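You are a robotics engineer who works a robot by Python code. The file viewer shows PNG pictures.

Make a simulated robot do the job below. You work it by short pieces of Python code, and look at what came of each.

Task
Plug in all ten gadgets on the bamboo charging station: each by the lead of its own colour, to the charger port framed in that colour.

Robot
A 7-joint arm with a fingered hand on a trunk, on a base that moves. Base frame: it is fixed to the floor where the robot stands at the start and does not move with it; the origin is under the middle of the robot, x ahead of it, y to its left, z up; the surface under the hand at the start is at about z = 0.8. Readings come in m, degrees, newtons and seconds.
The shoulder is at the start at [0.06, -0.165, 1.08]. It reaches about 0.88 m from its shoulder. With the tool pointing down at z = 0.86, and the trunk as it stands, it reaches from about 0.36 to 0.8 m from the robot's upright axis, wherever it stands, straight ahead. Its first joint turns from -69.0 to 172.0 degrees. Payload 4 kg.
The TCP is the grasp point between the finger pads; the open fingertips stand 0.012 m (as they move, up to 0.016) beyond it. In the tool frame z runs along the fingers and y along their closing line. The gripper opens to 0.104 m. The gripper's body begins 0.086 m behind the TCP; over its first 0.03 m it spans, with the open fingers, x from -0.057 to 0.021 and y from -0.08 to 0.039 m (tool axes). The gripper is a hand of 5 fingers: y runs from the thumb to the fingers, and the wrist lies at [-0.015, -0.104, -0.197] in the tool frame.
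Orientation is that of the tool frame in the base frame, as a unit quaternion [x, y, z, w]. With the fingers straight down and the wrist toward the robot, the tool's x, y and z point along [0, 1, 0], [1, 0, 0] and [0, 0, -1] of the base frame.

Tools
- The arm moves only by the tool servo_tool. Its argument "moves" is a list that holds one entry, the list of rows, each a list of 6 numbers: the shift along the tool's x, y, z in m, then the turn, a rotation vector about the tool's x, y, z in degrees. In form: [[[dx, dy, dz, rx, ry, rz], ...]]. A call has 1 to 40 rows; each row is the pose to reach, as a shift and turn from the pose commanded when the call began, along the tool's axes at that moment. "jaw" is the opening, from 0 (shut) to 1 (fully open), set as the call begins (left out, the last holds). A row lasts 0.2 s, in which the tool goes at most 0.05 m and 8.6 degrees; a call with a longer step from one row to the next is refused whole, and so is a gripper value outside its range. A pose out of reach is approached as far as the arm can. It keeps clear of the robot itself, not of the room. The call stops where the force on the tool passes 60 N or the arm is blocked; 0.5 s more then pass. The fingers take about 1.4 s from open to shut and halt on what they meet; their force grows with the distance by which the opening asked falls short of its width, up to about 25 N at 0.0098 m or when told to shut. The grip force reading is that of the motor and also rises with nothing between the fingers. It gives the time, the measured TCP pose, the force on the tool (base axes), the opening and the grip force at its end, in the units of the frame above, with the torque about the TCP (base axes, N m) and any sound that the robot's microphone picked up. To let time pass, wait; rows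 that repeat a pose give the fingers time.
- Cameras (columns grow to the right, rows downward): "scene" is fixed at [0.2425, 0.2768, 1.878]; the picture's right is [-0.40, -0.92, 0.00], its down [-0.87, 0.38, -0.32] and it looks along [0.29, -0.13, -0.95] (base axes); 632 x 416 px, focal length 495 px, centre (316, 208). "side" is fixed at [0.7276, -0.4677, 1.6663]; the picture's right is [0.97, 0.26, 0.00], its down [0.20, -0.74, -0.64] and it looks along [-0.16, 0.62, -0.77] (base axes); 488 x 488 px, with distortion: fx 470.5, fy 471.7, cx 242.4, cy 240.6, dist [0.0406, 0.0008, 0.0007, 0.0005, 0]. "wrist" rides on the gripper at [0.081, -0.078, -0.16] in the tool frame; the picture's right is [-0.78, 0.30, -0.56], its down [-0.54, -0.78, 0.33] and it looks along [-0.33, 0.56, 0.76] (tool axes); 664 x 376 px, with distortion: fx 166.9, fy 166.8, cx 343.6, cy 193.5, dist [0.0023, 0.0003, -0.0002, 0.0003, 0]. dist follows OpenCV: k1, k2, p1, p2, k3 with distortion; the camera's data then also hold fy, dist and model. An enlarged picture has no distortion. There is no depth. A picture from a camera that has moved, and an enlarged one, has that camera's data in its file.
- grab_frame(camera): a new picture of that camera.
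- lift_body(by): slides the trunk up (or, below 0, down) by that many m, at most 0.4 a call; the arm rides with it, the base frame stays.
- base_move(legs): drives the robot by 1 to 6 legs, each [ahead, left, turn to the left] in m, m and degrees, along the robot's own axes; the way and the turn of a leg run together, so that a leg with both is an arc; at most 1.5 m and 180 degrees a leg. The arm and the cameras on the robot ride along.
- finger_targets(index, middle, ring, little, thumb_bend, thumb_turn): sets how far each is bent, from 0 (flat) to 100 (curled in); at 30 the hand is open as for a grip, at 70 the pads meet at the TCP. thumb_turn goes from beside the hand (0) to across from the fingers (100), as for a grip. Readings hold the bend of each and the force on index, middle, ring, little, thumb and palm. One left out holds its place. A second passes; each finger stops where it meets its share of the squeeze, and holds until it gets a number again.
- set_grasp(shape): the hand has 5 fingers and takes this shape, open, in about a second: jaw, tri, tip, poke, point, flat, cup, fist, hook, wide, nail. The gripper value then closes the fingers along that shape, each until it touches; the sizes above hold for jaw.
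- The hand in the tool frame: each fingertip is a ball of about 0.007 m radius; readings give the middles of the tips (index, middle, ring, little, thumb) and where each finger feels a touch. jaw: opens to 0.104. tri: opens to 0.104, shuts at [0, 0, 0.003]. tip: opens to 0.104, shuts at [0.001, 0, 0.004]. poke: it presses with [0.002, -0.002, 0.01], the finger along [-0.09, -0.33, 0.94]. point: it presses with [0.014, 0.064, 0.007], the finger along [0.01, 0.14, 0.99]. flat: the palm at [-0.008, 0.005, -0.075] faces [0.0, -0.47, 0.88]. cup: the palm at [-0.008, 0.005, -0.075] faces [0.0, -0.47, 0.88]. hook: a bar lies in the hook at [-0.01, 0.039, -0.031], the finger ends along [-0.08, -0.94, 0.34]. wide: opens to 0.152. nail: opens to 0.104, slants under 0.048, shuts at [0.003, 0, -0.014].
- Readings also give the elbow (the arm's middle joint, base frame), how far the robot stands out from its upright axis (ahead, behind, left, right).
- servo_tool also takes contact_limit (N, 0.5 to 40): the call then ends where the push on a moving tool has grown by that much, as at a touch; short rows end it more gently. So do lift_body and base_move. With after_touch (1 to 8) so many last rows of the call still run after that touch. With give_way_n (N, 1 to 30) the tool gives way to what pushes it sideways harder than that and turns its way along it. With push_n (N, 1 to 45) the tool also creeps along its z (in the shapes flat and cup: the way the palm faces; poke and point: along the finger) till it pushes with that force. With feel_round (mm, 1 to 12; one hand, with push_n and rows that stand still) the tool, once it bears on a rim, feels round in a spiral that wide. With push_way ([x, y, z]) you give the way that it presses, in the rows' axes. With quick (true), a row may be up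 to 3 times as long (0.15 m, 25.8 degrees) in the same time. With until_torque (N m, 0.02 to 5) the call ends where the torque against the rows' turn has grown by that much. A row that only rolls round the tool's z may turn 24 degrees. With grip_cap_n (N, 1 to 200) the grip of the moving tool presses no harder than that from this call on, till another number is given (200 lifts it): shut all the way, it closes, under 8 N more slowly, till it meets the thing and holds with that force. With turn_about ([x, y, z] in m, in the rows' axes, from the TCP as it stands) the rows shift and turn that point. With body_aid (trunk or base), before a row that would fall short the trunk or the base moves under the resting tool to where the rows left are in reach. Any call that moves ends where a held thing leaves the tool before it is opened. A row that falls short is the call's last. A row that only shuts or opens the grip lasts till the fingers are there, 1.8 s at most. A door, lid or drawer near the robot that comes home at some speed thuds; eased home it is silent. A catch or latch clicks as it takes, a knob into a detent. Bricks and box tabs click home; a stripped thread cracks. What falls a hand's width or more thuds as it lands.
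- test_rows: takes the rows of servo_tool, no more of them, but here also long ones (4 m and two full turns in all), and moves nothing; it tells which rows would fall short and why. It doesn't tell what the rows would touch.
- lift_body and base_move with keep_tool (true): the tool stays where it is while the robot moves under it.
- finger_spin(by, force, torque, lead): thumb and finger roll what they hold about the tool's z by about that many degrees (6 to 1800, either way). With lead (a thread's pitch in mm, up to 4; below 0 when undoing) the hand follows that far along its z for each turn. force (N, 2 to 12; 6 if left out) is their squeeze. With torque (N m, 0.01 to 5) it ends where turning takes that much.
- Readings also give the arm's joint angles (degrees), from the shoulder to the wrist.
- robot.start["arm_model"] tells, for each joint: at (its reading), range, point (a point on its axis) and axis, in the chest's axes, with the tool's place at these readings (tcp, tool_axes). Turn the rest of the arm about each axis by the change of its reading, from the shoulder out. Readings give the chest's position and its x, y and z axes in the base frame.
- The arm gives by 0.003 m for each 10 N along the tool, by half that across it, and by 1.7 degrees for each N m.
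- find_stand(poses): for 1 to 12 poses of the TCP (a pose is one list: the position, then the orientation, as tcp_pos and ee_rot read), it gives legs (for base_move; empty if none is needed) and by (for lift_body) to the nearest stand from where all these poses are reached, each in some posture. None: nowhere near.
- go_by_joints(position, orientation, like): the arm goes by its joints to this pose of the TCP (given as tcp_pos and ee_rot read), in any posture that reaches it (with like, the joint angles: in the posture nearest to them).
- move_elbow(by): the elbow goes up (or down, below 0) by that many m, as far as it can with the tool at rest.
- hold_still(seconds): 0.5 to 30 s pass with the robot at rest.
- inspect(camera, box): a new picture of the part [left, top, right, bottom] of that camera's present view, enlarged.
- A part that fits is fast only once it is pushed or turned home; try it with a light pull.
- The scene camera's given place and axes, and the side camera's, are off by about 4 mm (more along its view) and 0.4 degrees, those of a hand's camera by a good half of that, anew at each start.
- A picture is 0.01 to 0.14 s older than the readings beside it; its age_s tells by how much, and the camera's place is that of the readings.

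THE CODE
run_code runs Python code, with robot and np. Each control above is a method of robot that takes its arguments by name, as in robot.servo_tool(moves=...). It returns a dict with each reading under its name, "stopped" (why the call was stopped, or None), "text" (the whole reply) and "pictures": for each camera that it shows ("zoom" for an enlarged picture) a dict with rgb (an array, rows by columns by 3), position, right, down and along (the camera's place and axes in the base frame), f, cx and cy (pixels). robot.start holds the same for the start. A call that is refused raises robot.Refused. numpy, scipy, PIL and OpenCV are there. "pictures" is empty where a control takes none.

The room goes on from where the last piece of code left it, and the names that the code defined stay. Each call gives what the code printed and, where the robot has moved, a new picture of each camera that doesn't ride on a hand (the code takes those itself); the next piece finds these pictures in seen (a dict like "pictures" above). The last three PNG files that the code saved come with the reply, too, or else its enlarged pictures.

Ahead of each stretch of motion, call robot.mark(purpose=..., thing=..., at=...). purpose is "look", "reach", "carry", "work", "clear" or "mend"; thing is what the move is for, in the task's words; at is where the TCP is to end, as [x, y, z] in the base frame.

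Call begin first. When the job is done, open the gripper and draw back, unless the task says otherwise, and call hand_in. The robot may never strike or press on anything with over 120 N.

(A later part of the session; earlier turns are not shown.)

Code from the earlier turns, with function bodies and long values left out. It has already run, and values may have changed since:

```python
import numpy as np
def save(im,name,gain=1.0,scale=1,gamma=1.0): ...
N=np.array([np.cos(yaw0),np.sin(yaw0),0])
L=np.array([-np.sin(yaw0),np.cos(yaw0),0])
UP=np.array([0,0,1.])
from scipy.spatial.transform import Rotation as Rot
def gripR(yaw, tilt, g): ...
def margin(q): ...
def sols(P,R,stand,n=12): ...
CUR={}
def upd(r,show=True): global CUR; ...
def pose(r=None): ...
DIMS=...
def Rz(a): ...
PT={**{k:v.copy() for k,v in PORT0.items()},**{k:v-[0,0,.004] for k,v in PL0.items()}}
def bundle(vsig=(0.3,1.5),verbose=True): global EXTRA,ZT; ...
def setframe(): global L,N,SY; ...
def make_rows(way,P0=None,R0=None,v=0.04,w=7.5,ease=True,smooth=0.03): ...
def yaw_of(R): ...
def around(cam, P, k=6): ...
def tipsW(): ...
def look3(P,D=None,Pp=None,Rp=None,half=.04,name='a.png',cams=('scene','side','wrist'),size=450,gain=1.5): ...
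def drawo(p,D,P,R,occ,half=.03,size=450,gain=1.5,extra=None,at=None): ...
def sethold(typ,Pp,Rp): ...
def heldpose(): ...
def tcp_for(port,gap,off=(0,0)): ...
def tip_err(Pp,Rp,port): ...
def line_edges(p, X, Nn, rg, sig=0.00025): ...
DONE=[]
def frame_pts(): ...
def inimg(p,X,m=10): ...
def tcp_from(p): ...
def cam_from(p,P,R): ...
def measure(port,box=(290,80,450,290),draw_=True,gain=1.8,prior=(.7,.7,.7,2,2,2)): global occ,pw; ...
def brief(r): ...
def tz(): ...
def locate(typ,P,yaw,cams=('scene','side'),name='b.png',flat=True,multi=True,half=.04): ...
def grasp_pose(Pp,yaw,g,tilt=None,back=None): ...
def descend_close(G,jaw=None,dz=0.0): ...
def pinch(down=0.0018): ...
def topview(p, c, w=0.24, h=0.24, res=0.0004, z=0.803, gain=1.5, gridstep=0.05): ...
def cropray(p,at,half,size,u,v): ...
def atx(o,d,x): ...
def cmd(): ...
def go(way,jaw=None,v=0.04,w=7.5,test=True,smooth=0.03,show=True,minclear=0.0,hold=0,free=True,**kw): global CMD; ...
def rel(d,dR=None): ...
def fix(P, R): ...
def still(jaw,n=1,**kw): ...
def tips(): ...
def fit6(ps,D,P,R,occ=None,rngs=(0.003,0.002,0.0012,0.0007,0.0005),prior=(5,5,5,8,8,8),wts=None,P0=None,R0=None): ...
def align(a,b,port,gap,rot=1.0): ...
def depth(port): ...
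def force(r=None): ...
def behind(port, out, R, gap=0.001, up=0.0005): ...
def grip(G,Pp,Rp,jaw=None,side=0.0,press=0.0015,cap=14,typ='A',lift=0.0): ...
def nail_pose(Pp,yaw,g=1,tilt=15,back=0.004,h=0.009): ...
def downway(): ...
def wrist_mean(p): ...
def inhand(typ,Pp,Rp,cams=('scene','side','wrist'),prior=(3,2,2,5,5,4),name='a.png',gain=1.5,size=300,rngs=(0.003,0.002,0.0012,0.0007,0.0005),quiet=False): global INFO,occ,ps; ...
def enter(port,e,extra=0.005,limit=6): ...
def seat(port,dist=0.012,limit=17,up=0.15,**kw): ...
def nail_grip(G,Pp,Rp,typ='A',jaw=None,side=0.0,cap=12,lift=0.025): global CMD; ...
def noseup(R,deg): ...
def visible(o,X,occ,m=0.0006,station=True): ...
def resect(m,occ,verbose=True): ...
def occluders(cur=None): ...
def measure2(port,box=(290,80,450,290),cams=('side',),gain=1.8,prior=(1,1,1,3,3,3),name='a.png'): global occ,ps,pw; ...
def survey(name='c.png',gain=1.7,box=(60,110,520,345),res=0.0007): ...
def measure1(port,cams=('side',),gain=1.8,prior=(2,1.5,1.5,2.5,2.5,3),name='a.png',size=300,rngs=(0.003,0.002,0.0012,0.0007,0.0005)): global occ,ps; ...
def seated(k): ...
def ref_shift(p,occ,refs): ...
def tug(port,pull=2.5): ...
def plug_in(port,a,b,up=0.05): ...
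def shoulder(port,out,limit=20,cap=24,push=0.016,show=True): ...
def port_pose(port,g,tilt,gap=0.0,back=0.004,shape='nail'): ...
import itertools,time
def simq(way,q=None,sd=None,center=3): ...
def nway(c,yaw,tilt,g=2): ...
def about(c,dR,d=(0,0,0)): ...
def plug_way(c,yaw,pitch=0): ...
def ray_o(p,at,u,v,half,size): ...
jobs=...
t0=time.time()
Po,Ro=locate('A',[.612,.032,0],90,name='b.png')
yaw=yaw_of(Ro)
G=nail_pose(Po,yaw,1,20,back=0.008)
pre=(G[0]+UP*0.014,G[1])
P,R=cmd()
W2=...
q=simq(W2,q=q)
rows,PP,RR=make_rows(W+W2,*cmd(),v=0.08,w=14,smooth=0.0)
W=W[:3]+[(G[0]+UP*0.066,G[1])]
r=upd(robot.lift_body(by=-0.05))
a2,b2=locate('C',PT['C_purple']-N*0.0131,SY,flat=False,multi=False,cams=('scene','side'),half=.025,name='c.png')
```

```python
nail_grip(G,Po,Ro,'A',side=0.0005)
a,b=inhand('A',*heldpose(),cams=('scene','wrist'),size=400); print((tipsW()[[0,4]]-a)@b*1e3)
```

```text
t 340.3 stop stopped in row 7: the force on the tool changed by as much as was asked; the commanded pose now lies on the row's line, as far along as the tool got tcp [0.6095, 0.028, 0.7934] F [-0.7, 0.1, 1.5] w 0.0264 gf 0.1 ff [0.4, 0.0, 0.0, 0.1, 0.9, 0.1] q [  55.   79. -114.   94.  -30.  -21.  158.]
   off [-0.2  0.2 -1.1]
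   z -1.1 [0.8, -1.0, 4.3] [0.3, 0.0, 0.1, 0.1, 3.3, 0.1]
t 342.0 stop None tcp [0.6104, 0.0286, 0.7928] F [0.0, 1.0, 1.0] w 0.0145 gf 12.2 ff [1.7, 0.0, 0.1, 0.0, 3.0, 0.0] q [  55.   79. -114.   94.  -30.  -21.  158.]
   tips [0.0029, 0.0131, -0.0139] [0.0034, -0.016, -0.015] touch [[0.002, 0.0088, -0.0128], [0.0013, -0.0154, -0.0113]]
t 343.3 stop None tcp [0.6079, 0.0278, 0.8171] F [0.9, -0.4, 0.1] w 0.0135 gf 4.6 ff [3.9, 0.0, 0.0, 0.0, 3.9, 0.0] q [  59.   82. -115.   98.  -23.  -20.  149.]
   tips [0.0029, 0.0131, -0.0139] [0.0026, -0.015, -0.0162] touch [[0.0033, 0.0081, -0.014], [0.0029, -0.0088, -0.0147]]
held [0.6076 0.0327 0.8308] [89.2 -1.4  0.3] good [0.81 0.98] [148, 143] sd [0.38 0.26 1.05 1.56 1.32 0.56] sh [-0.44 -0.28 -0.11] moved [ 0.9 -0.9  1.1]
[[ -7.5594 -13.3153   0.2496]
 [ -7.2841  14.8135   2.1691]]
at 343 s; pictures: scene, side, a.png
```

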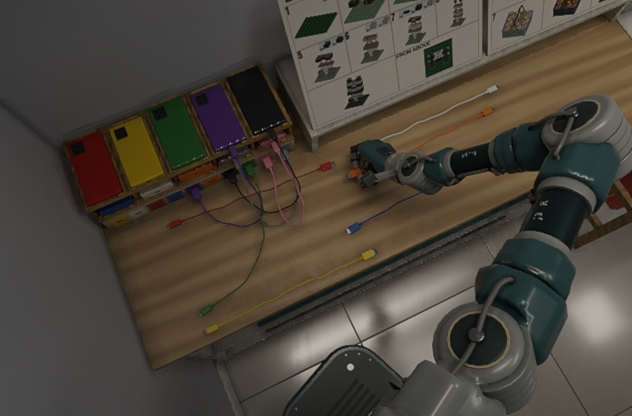

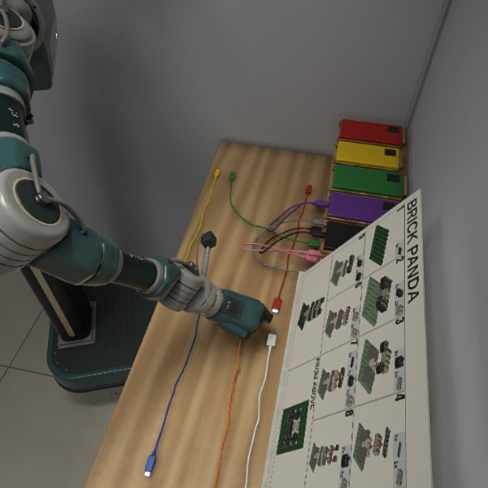

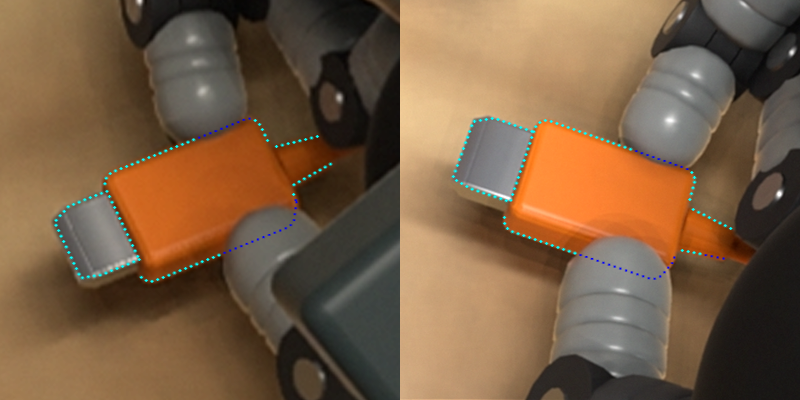

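```python
sethold('A',a,b); port='A_orange'
robot.mark(purpose='carry',thing='orange lead, charger plug',at=list(tcp_for(port,0.0)[0]))
W=[plug_way([.555,.085,.855],100),plug_way([.50,.16,.865],95),plug_way([.495,.27,.865],70),plug_way([.55,.335,.865],30),plug_way([.64,.336,.86],4)]
r=go(W,jaw=0,grip_cap_n=22,v=0.03); tips(); survey();
```

```text
t 347.8 stop None tcp [0.6346, 0.336, 0.8475] F [-0.4, -0.5, 0.3] w 0.0109 gf 10.0 ff [9.4, 0.0, 0.0, 0.0, 9.4, 0.1] q [  54.   18.  -80.   70.   31. -110.  172.]
   tips [0.0041, 0.0117, -0.0124] [0.0021, -0.0149, -0.0149] touch [[0.0029, 0.0082, -0.0107], [0.003, -0.009, -0.0129]]
at 348 s; pictures: scene, side, c.png
```

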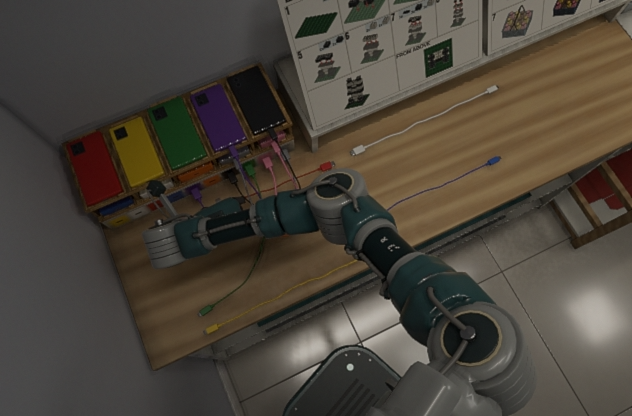

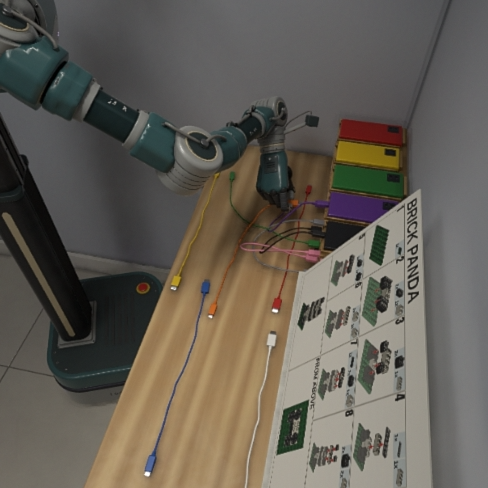

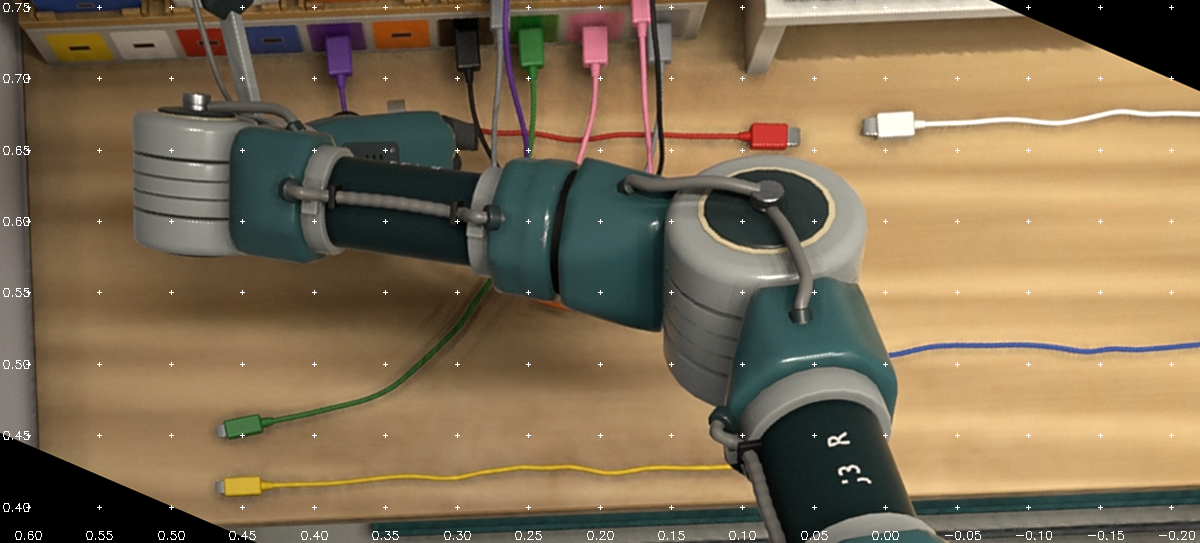

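```python
Pt,Rt=fix(*tcp_for(port,0.015))
go([(Pt+UP*.008-N*.006,Rt),(Pt,Rt),(Pt+N*.03,Rt)],v=0.015,test='only',minclear=-.01)
r=go([(Pt+UP*.008-N*.006,Rt),(Pt,Rt)],v=0.015); tips()
a,b=measure1(port,size=400)
```

```text
(0.0074988838584273045, 'station', 'thb1') 8 every row is in reach

t 349.3 stop None tcp [0.6774, 0.3358, 0.8142] F [-0.7, -0.2, 0.6] w 0.0107 gf 9.9 ff [9.2, 0.0, 0.0, 0.0, 9.3, 0.0] q [  54.   12.  -80.   52.   29. -100.  168.]
   tips [0.0041, 0.0117, -0.0124] [0.0021, -0.0149, -0.0149] touch [[0.0036, 0.0084, -0.0111], [0.0025, -0.0077, -0.0126]]
   refs [('A_black', 89), ('A_purple', 90)] shift [0.47 0.   1.3 ] good 0.91
read [-15.18   0.64  -0.82] fit [-14.2    2.42  -2.89] [4.3 0.4 1.8] [0.92 0.65] [138, 110] sd [0.07 0.08 0.14]
at 350 s; pictures: scene, side, a.png
```

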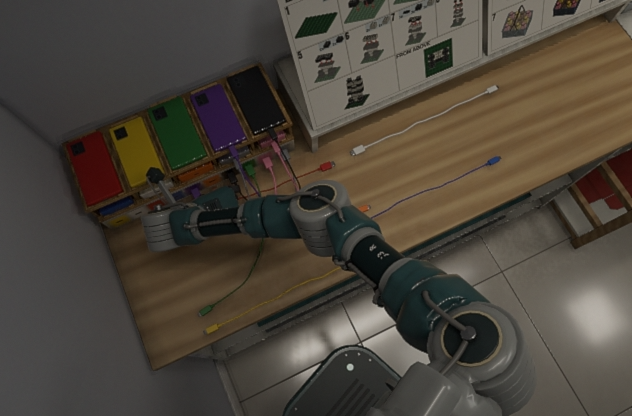

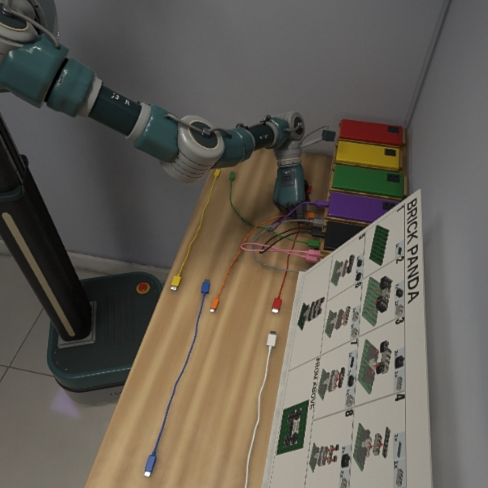

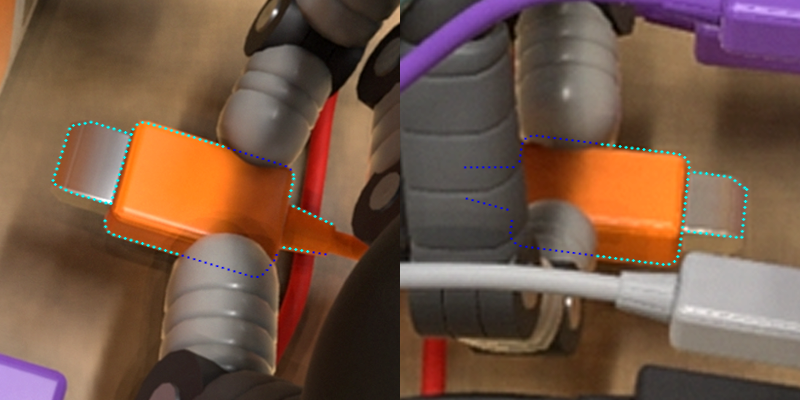

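```python
def align(a,b,port,gap,rot=1.0,roll=0.0):
    D=DIMS[port[0]]; Rpl=Rz(SY) if b[2,2]>0 else Rz(SY)@np.diag([1,-1,-1.])
    Rpl=Rot.from_rotvec(N*roll,degrees=True).as_matrix()@Rpl
    dR=Rot.from_rotvec(rot*Rot.from_matrix(Rpl@b.T).as_rotvec()).as_matrix()
    tip=a+b[:,0]*(D['a']+D['sl']); Pm,Rm=pose(); Pc,Rc=cmd()
    Pn=PT[port]-N*gap+dR@(Pm-tip)
    return Pc+(Pn-Pm),dR@Rc
robot.mark(purpose='work',thing='orange charger plug into the orange port',at=list(tcp_for(port,-0.0085)[0]))
Pa_,Ra_=align(a,b,port,0.004,rot=0.6,roll=4)
r=go([(Pa_+L*0.0003-UP*0.0004,Ra_)],v=0.004,w=2,test=False,free=False,minclear=-.005)
a,b=measure1(port,size=400)
look3(a,half=.05,size=450,cams=('wrist','scene'),gain=1.8,name='b.png')
```

```text
t 351.6 stop None tcp [0.6892, 0.3336, 0.8173] F [-0.5, -0.6, 0.4] w 0.0106 gf 9.5 ff [9.3, 0.1, 0.0, 0.0, 9.3, 0.0] q [ 55.  12. -79.  50.  30. -98. 167.]
   refs [('A_black', 65), ('A_purple', 84)] shift [-0.28 -0.13  1.48] good 0.87
read [-2.4  -1.06  0.11] fit [-3.64 -0.26 -0.54] [ 3.9 -0.3  3.5] [0.95 0.74] [130, 103] sd [0.06 0.1  0.19]
at 352 s; pictures: scene, side, a.png, b.png
```

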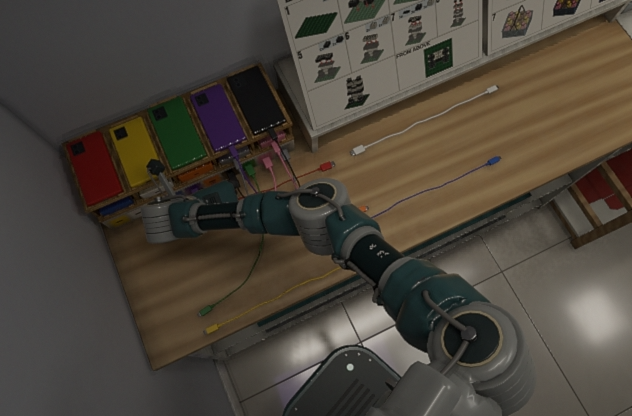

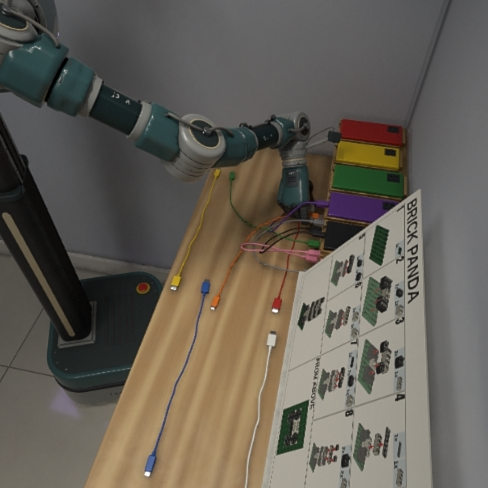

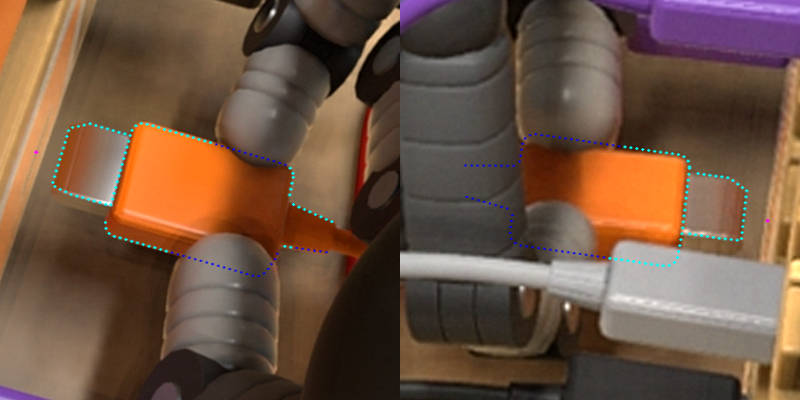

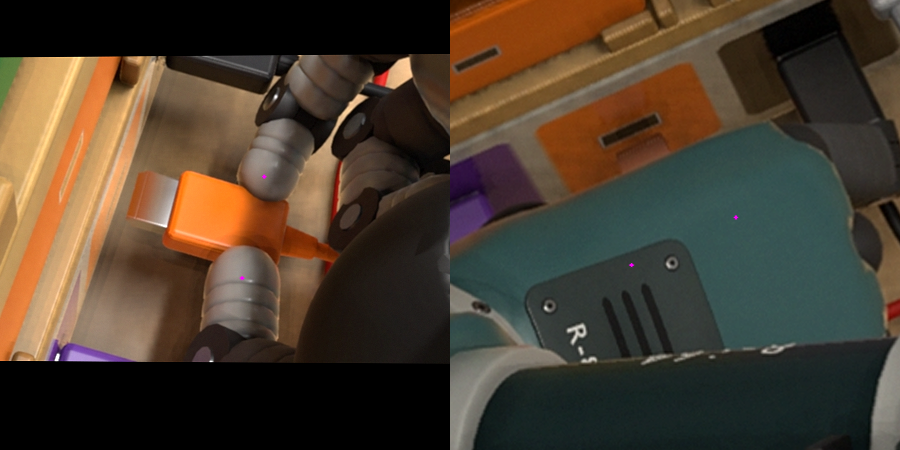

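```python
e=tip_err(a,b,port); e[1]=-0.5; sethold('A',a,b)
d=enter(port,e,extra=0.005,limit=5); tips(); print(CUR['finger forces'])
look3(heldpose()[0],half=.05,size=450,cams=('wrist','side','scene'),gain=1.8,name='b.png')
```

```text
t 353.3 stop stopped in row 6: the force on the tool changed by as much as was asked; the commanded pose now lies on the row's line, as far along as the tool got tcp [0.6925, 0.3339, 0.8184] F [-2.1, 0.2, 2.1] w 0.0096 gf 18.6 ff [17.9, 0.0, 0.0, 0.1, 19.4, 0.0] q [ 55.  12. -78.  49.  30. -98. 166.]
   depth [-0.37  0.01  0.61] F [-2.1  0.3  2.1]
   tips [0.0049, 0.0114, -0.0132] [0.0009, -0.0146, -0.0144] touch [[0.0043, 0.008, -0.0142], [0.0039, -0.0087, -0.0115]]
[17.9, 0.0, 0.0, 0.1, 19.4, 0.0]
at 353 s; pictures: scene, side, b.png
```

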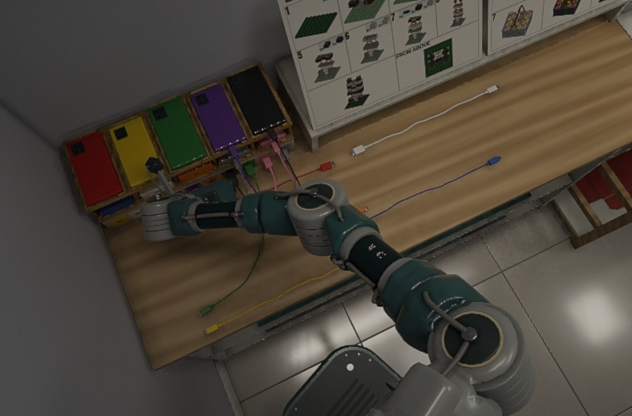

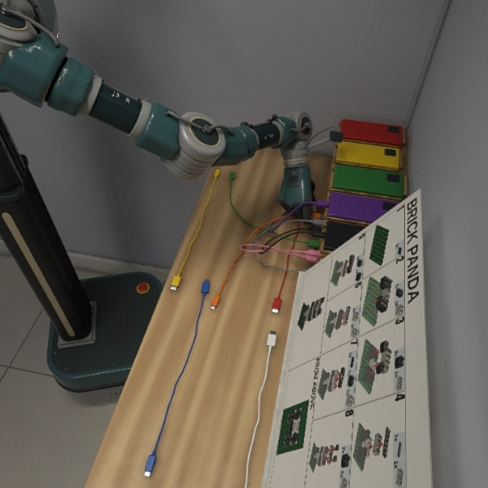

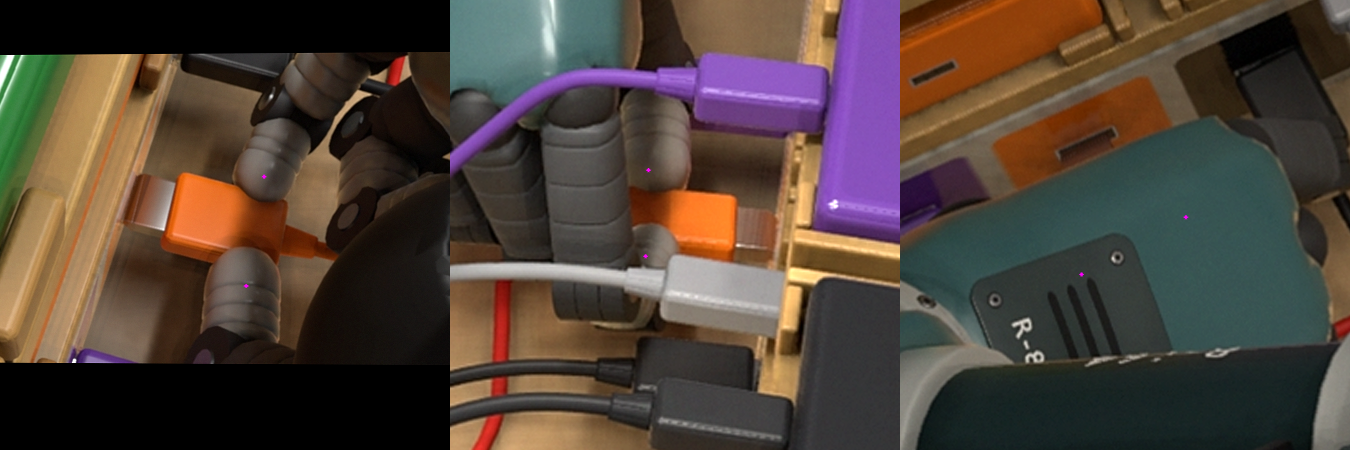

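```python
a,b=measure1(port,size=400)
p1=around('scene',PT[port]); 
slot=[PT[port]+L*s*0.0068+UP*t*0.003 for s in(-1,1) for t in(-1,1)]
pwz=around('wrist',a+L*0.03)
save(np.hstack([drawo(p1,None,PT[port],None,None,half=.015,size=450,gain=2.6,extra=slot),drawo(p1,DIMS['A'],a,b,None,half=.015,size=450,gain=2.6,at=PT[port]),drawo(pwz,None,a+L*0.03,None,None,half=.03,size=450,gain=2)]),'b.png')
print(CUR['torque'],CUR['touch'])
```

```text
refs [('A_black', 56), ('A_purple', 72)] shift [0.23 0.01 0.66] good 0.91
read [-0.37  0.01  0.61] fit [ 0.15  1.1  -0.17] [ 5.3 -2.   2.8] [0.85 0.61] [117, 88] sd [0.09 0.09 0.18]
[0.07, -0.08, 0.02] [[0.0043, 0.008, -0.0142], None, None, None, [0.0039, -0.0087, -0.0115]]
at 353 s; pictures: a.png, b.png
```

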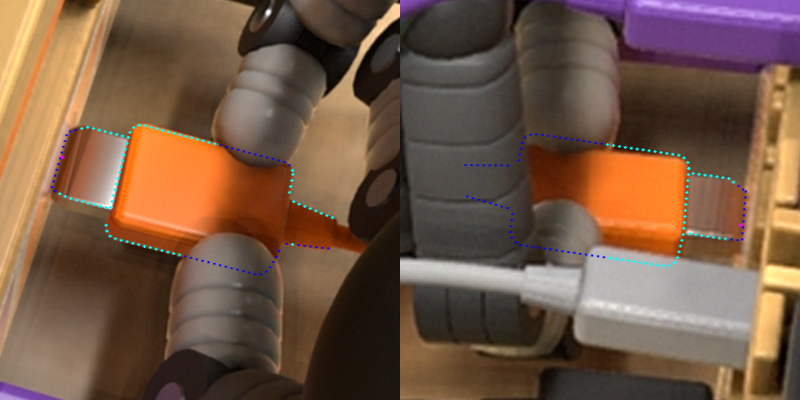

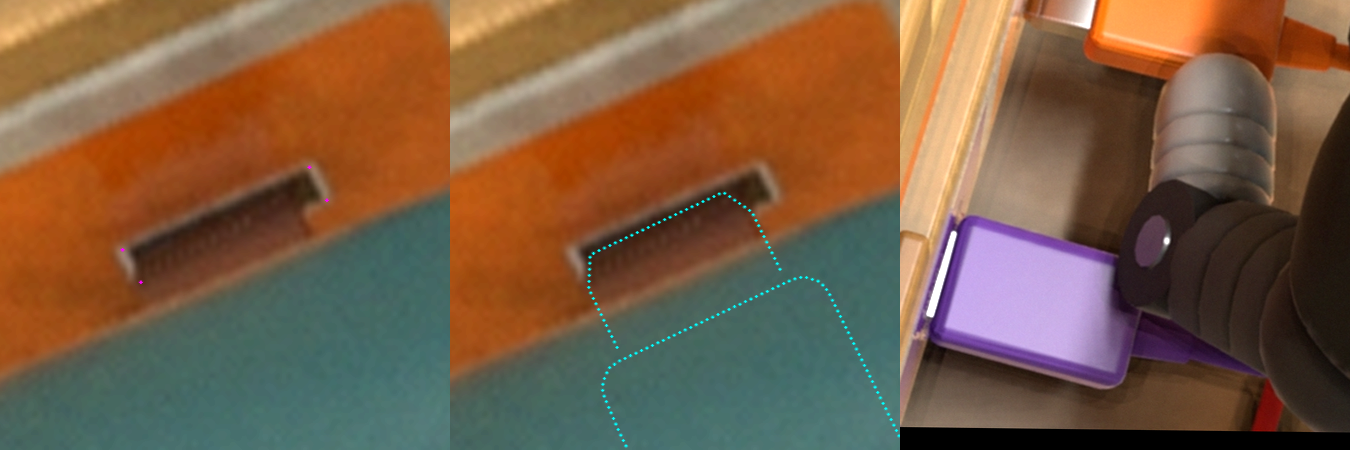

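```python
tipc=PT[port].copy(); dR=Rot.from_rotvec(N*2.5,degrees=True).as_matrix(); dR2=Rot.from_rotvec(N*4.5,degrees=True).as_matrix()
r=go([about(tipc,dR,-L*0.0011-N*0.0003),about(tipc,dR2,-L*0.0011+N*0.0055+UP*0.0004)],v=0.0015,w=1.5,smooth=0,contact_limit=6,test=False,minclear=-0.01,free=False)
print(depth(port),force(),r['torque']); tips()
a,b=measure1(port,size=400)
p1=around('scene',PT[port]); pwz=around('wrist',a+L*0.03)
save(np.hstack([drawo(p1,None,PT[port],None,None,half=.015,size=450,gain=2.6,extra=slot),drawo(pwz,None,a+L*0.025,None,None,half=.035,size=450,gain=2)]),'b.png')
```

```text
t 354.8 stop stopped in row 5: the force on the tool changed by as much as was asked; the commanded pose now lies on the row's line, as far along as the tool got tcp [0.6931, 0.3332, 0.8171] F [-0.8, 1.0, 0.5] w 0.0088 gf 17.8 ff [19.0, 0.1, 0.0, 0.2, 19.2, 0.0] q [ 54.  14. -77.  52.  30. -97. 167.]
[ 0.82 -0.41 -1.49] [-0.8  1.   0.5] [-0.01, -0.02, 0.0]
   tips [0.0032, 0.0116, -0.0129] [0.0009, -0.0153, -0.015] touch [[0.0019, 0.0077, -0.0102], [0.0009, -0.0093, -0.0115]]
   refs [('A_black', 57), ('A_purple', 77)] shift [-0.29 -0.1   1.11] good 0.86
read [ 0.82 -0.41 -1.49] fit [ 0.31 -1.99 -0.92] [ 0.5 -1.4  6.4] [0.87 0.68] [114, 92] sd [0.09 0.09 0.19]
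at 355 s; pictures: scene, side, a.png, b.png
```

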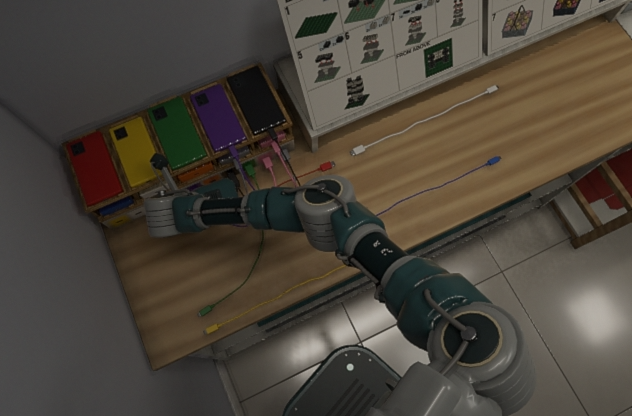

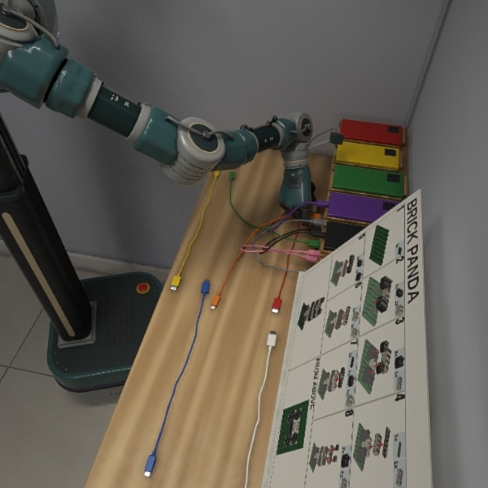

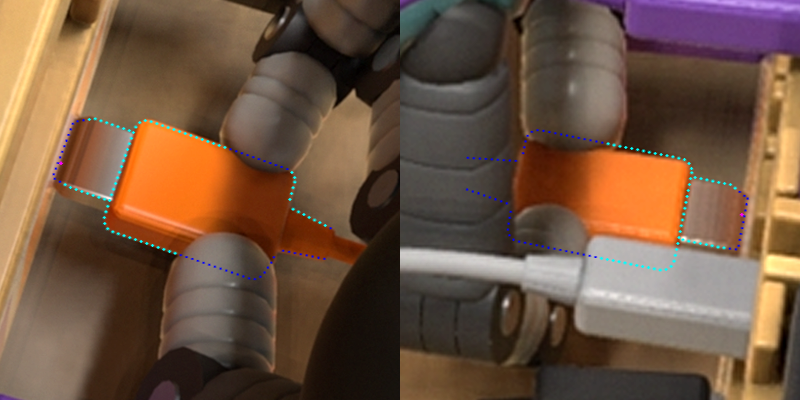

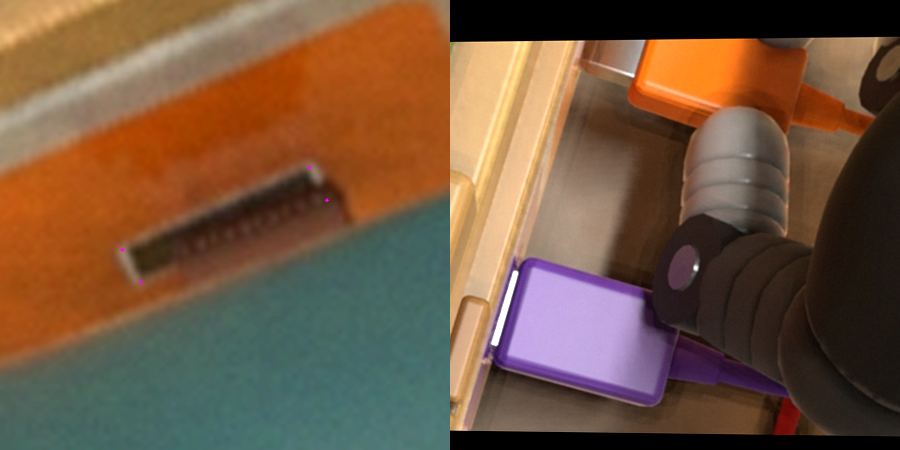

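```python
dR=Rot.from_rotvec(UP*1.0,degrees=True).as_matrix()
r=go([about(tipc,dR,-N*0.0015+L*0.0008),about(tipc,dR,-N*0.0015+L*0.0018+UP*0.0008)],v=0.0015,w=1.5,smooth=0,test=False,minclear=-0.01,free=False)
a,b=measure1(port,size=400)
p1=around('scene',PT[port])
save(np.hstack([drawo(p1,None,PT[port],None,None,half=.015,size=450,gain=2.6,extra=slot),drawo(p1,DIMS['A'],a,b,None,half=.015,size=450,gain=2.6,at=PT[port])]),'b.png')
```

```text
t 355.9 stop None tcp [0.6917, 0.3346, 0.8165] F [-0.1, 1.0, 0.3] w 0.0093 gf 9.8 ff [11.4, 0.1, 0.0, 0.0, 11.4, 0.0] q [ 54.  14. -77.  53.  30. -97. 166.]
   refs [('A_black', 59), ('A_purple', 68)] shift [-0.65 -0.77  1.59] good 0.86
read [-1.04  0.01 -1.55] fit [-0.42 -0.23 -0.68] [ 2.  -1.3  7.7] [0.8  0.64] [123, 94] sd [0.08 0.09 0.19]
at 356 s; pictures: scene, side, a.png, b.png
```

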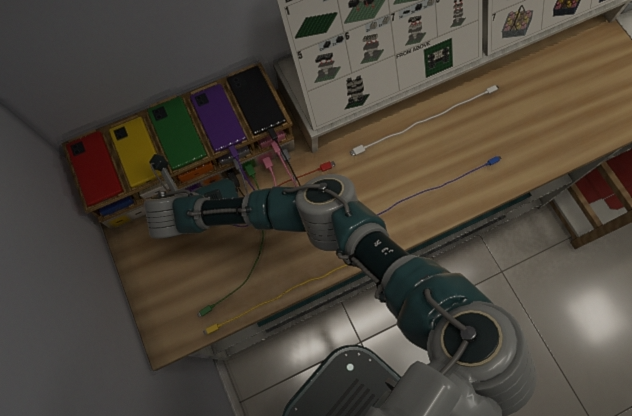

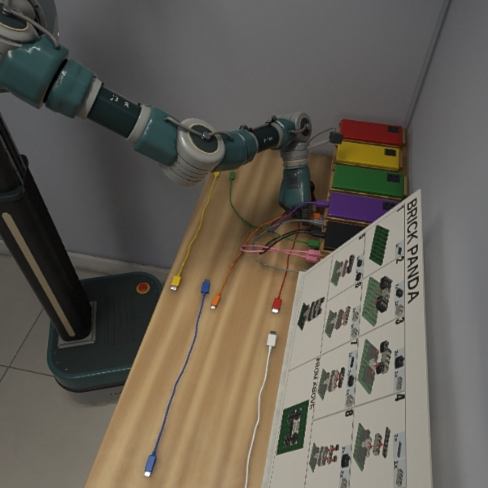

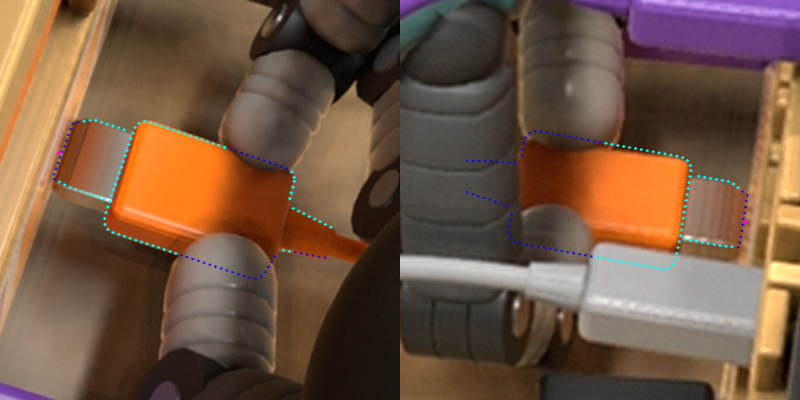

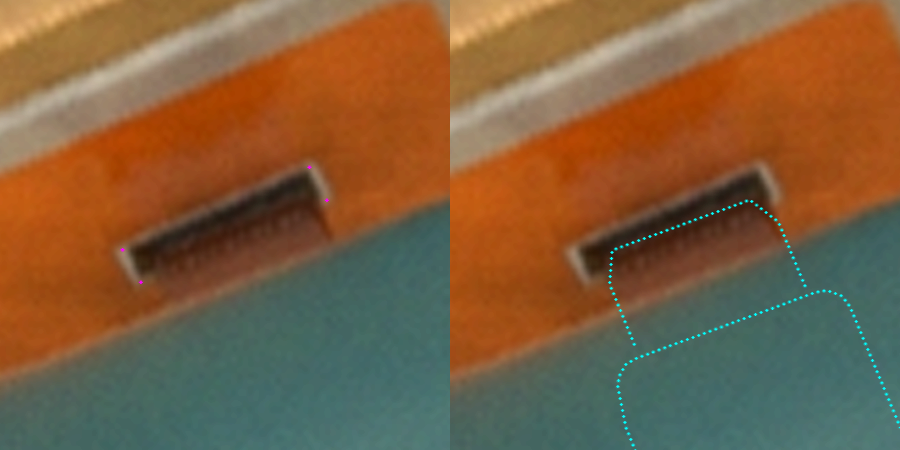

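```python
dR=Rot.from_rotvec(-N*1.2,degrees=True).as_matrix()
r=go([about(tipc,dR,UP*0.0008),about(tipc,dR,UP*0.001+N*0.0065)],v=0.0015,w=1.5,smooth=0,contact_limit=6,test=False,minclear=-0.01,free=False)
print(depth(port),force(),r['torque']); tips()
a,b=measure1(port,size=400)
```

```text
t 358.0 stop stopped in row 7: the force on the tool changed by as much as was asked; the commanded pose now lies on the row's line, as far along as the tool got tcp [0.6977, 0.3337, 0.8191] F [0.6, 0.5, 1.4] w 0.0094 gf 21.9 ff [22.8, 0.0, 0.0, 0.1, 20.3, 0.1] q [ 55.  13. -77.  51.  30. -97. 166.]
[ 5.5  -1.21  1.98] [0.6 0.5 1.4] [-0.06, -0.01, -0.05]
   tips [0.005, 0.012, -0.0125] [0.0005, -0.0139, -0.0154] touch [[0.0024, 0.008, -0.0102], [0.0011, -0.008, -0.0123]]
   refs [('A_black', 38), ('A_purple', 75)] shift [-1.02  0.2   0.83] good 0.87
read [ 5.5  -1.21  1.98] fit [3.11 0.61 0.33] [ 4.9 -3.1  6.7] [0.79 0.63] [99, 70] sd [0.08 0.1  0.19]
at 358 s; pictures: scene, side, a.png
```

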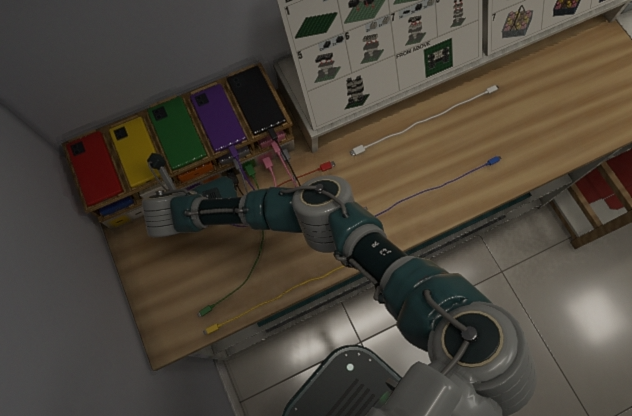

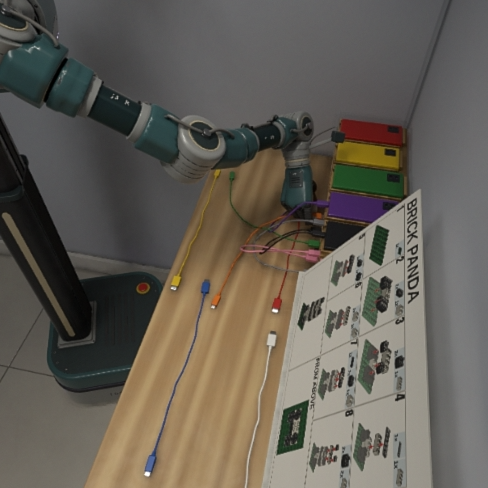

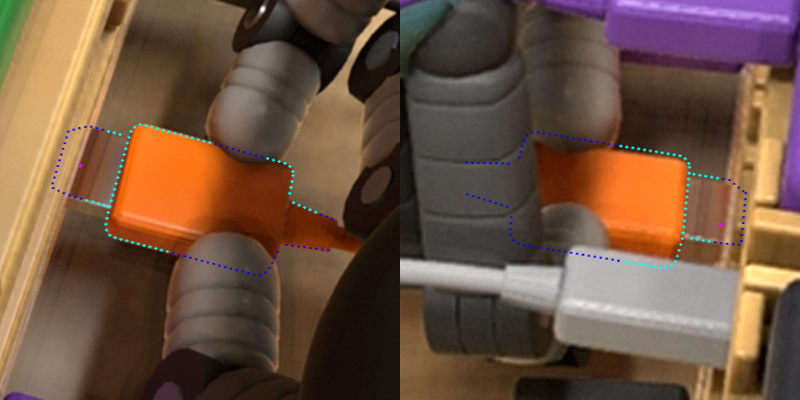

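```python
dR=Rot.from_rotvec(-N*1.5,degrees=True).as_matrix()
r=go([about(tipc,dR,N*0.002+L*0.0003),about(tipc,dR,N*0.012+UP*0.0006+L*0.0003)],v=0.0015,w=1.5,smooth=0,contact_limit=16,test=False,minclear=-0.01,free=False,jaw=0,grip_cap_n=200)
print(depth(port),force(),r['torque']); tips()
look3(heldpose()[0],half=.05,size=450,cams=('wrist','side'),gain=1.8,name='b.png')
```

```text
t 360.3 stop None tcp [0.7041, 0.335, 0.8204] F [-12.4, -1.6, 1.9] w 0.0097 gf 25.5 ff [26.3, 0.1, 0.2, 0.0, 25.9, 0.0] q [ 56.  11. -77.  45.  29. -96. 163.]
  HEARD snap
[9.61 1.89 1.42] [-12.5  -1.1   1.9] [0.06, -0.13, -0.02]
   tips [0.0034, 0.0116, -0.0129] [0.0005, -0.0139, -0.0154] touch [[0.0014, 0.008, -0.0098], [0.0001, -0.0091, -0.0126]]
at 360 s; pictures: scene, side, b.png
```

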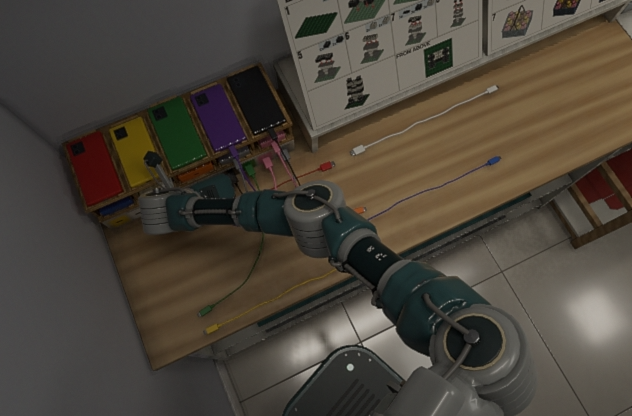

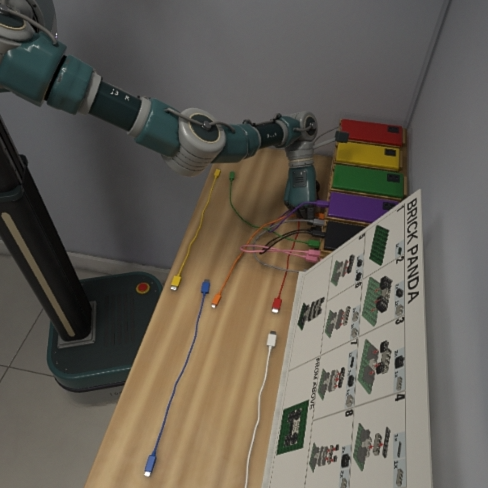

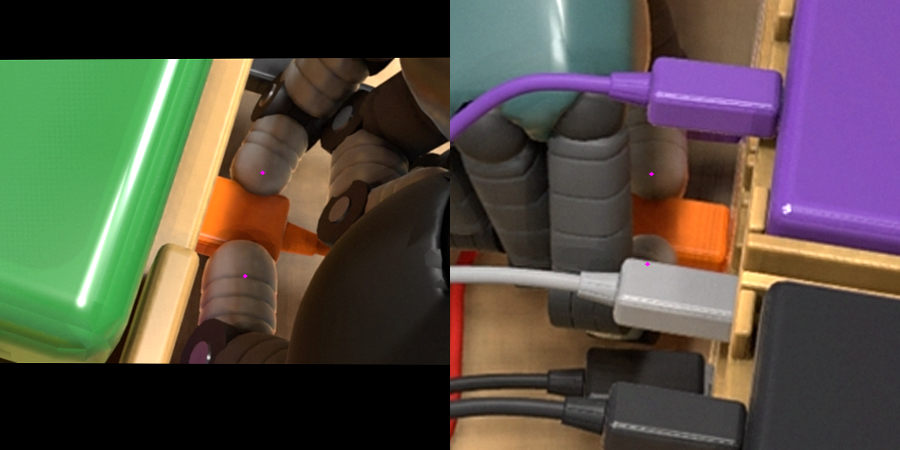

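```python
def tug(port,pull=1.8,k=0.00055):
    if port not in DONE: DONE.append(port)
    F=force(); P1=pose()[0]
    r=go([rel(-N*(-F[0]+pull)*k+(L*F[1]+UP*F[2])*.00015)],v=0.003,hold=1,test=False,minclear=-0.012,free=False); print('   pull',force(),np.round(Rz(SY).T@(pose()[0]-P1)*1e3,1))
    return r.get('heard')
tug(port)
```

```text
t 361.9 stop None tcp [0.7013, 0.3353, 0.8203] F [3.6, 1.2, -0.8] w 0.0096 gf 19.1 ff [14.5, 0.0, 0.1, 0.0, 16.1, 0.0] q [ 55.  12. -77.  48.  29. -97. 164.]
   pull [ 3.6  1.1 -0.8] [-2.8  0.4 -0.1]
at 362 s; pictures: scene, side
```

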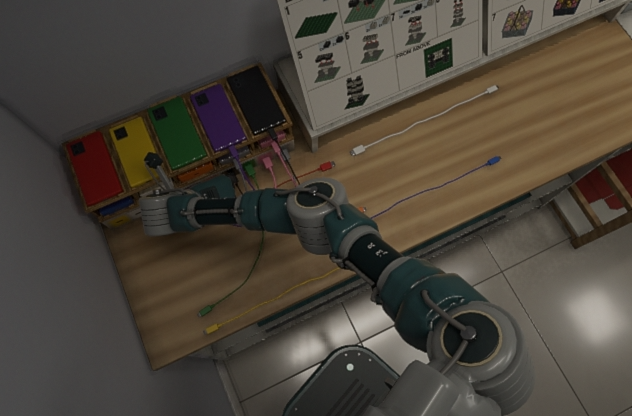

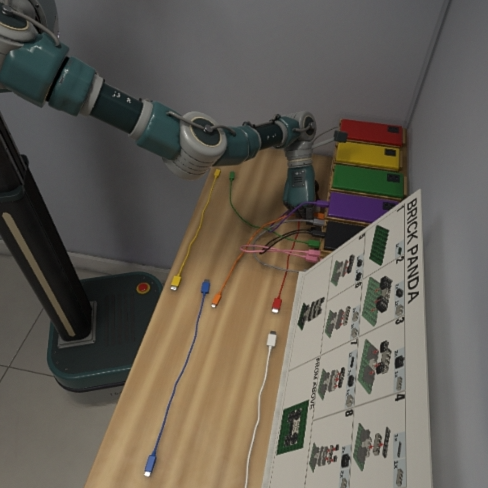

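```python
robot.mark(purpose='clear',thing='orange lead',at=[0.58,0.35,0.93])
r=still(0.185); P,R=cmd()
r=go([(P-N*0.012+UP*0.006,R),(P-N*0.04+UP*0.04+L*0.01,R),(P-N*0.13+UP*0.11+L*0.01,Rz(25)@R)],v=0.025,minclear=-0.005); 
ps_=around('side',np.array([.52,.07,.805]),k=4); save(topview(ps_,[0.53,0.06],0.2,0.2,0.00035,z=0.807,gain=1.3,gridstep=0.02),'a.png')
Pc,Rc=locate('C',[.535,.048,0],-92,cams=('side',))
```

```text
t 363.5 stop None tcp [0.6996, 0.3351, 0.8199] F [-0.7, 1.8, 2.6] w 0.0201 gf 0.1 ff [3.2, 0.0, 0.0, 0.1, 0.8, 0.0] q [ 55.  12. -77.  48.  29. -97. 164.]
t 365.8 stop None tcp [0.5718, 0.3393, 0.9292] F [-0.2, 0.0, 0.4] w 0.0196 gf 0.1 ff [0.0, 0.0, 0.0, 0.0, 0.0, 0.0] q [  58.   30.  -86.  104.   32. -115.  168.]
plug [0.53   0.0594 0.8048] [-96.4  -1.6   0.8] [0.87] [159]
at 366 s; pictures: scene, side, a.png, b.png
```

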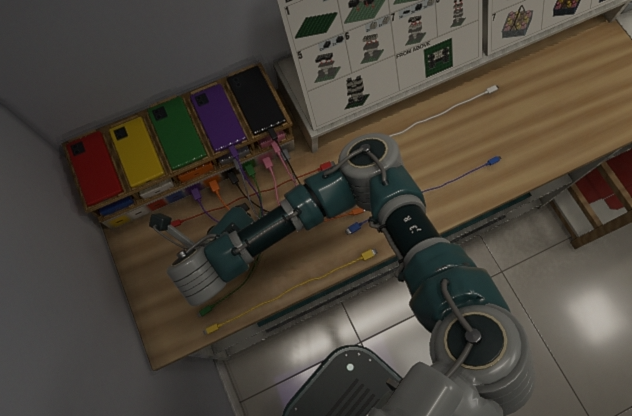

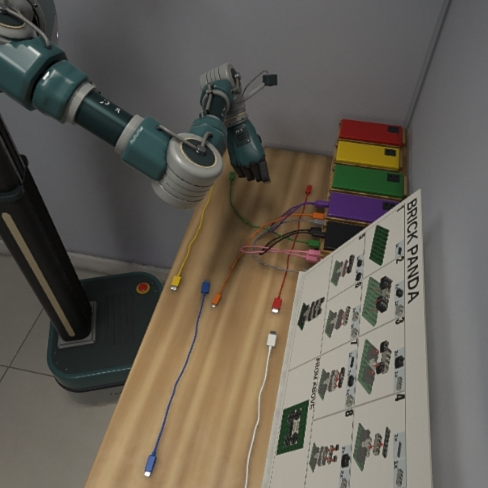

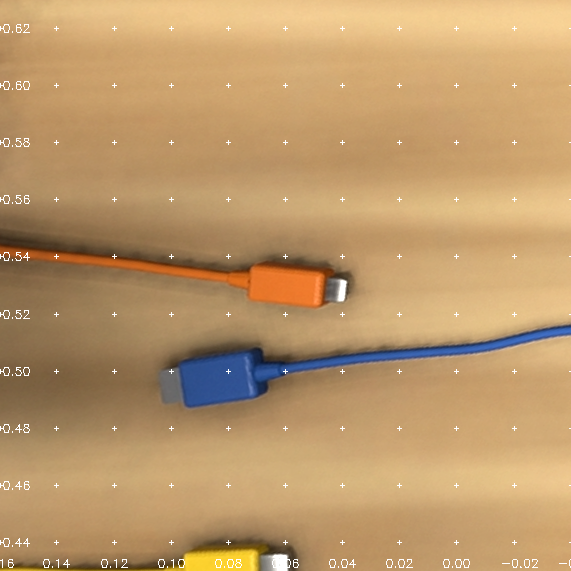

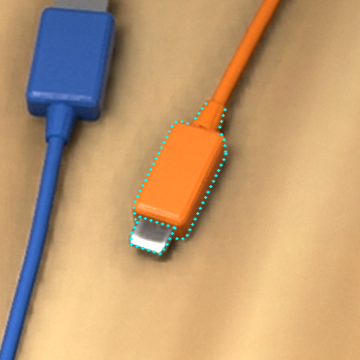

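```python
yaw=yaw_of(Rc); pd=Rz(yaw)[:,0]; l=Rz(yaw)[:,1]
G=nail_pose(Pc,yaw,2,50,back=0.0075); land=(G[0]-pd*0.05+UP*0.016+l*0.001,G[1])
P,R=cmd(); Rm=Rot.from_rotvec(0.55*Rot.from_matrix(G[1]@R.T).as_rotvec()).as_matrix()@R
W=[(np.array([.50,.22,.93]),Rm),(land[0]+UP*0.05-pd*0.0-N*0.015,G[1]),land]
simq(W+[G,nway([.50,.13,.88],-80,50),nway([.50,.27,.92],-40,50),nway([.60,.355,.90],0,50),port_pose('C_orange',2,50,back=.0065)])
go(W+[G],test='only',minclear=-.005)
robot.mark(purpose='reach',thing='orange lead, gadget plug',at=list(G[0]))
r=go(W,jaw=0.19); tips()
Pc,Rc=locate('C',Pc,yaw,cams=('side','scene'),multi=False,name=None)
print((tipsW()[[0,4]]-Pc)@Rc*1e3)
look3(Pc-pd*.03,DIMS['C'],Pc,Rc,half=.055,size=450,cams=('side','wrist'))
```

```text
5 [0.51 0.24 0.93] [  74.   36. -109.  115.   50. -115.  147.] 0.003
   11 [0.52 0.12 0.87] [  74.   40. -127.  110.   41. -109.  107.] 0.0
   17 [0.5  0.12 0.87] [  65.   44. -123.  118.   18. -113.   91.] 0.0
   23 [0.53 0.28 0.91] [  67.   41. -121.  124.   -7.  -94.   59.] 0.0
   29 [0.68 0.36 0.89] [  68.   46. -111.   96.  -16.  -32.   42.] 0.0
   31 [0.71 0.36 0.88] [  67.   45. -107.   87.  -15.  -24.   40.] 0.0
  worst (-0.001, 'station', 'lit1', 31)
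(0.00695996498310337, 'table', 'thb1') 17 every row is in reach

t 369.2 stop None tcp [0.5349, 0.1057, 0.8178] F [0.8, -0.4, -0.3] w 0.0195 gf 0.2 ff [0.0, 0.0, 0.0, 0.0, 0.1, 0.1] q [  72.   34. -134.   99.   42. -101.  106.]
   tips [0.0028, 0.0177, -0.0133] [0.0026, -0.0178, -0.0147] touch None
plug [0.53   0.0594 0.8048] [-96.6  -1.7   1.1] [0.84] [159]
[[-59.1567  17.5098  17.2694]
 [-60.0002 -17.9688  18.9448]]
at 369 s; pictures: scene, side, a.png
```

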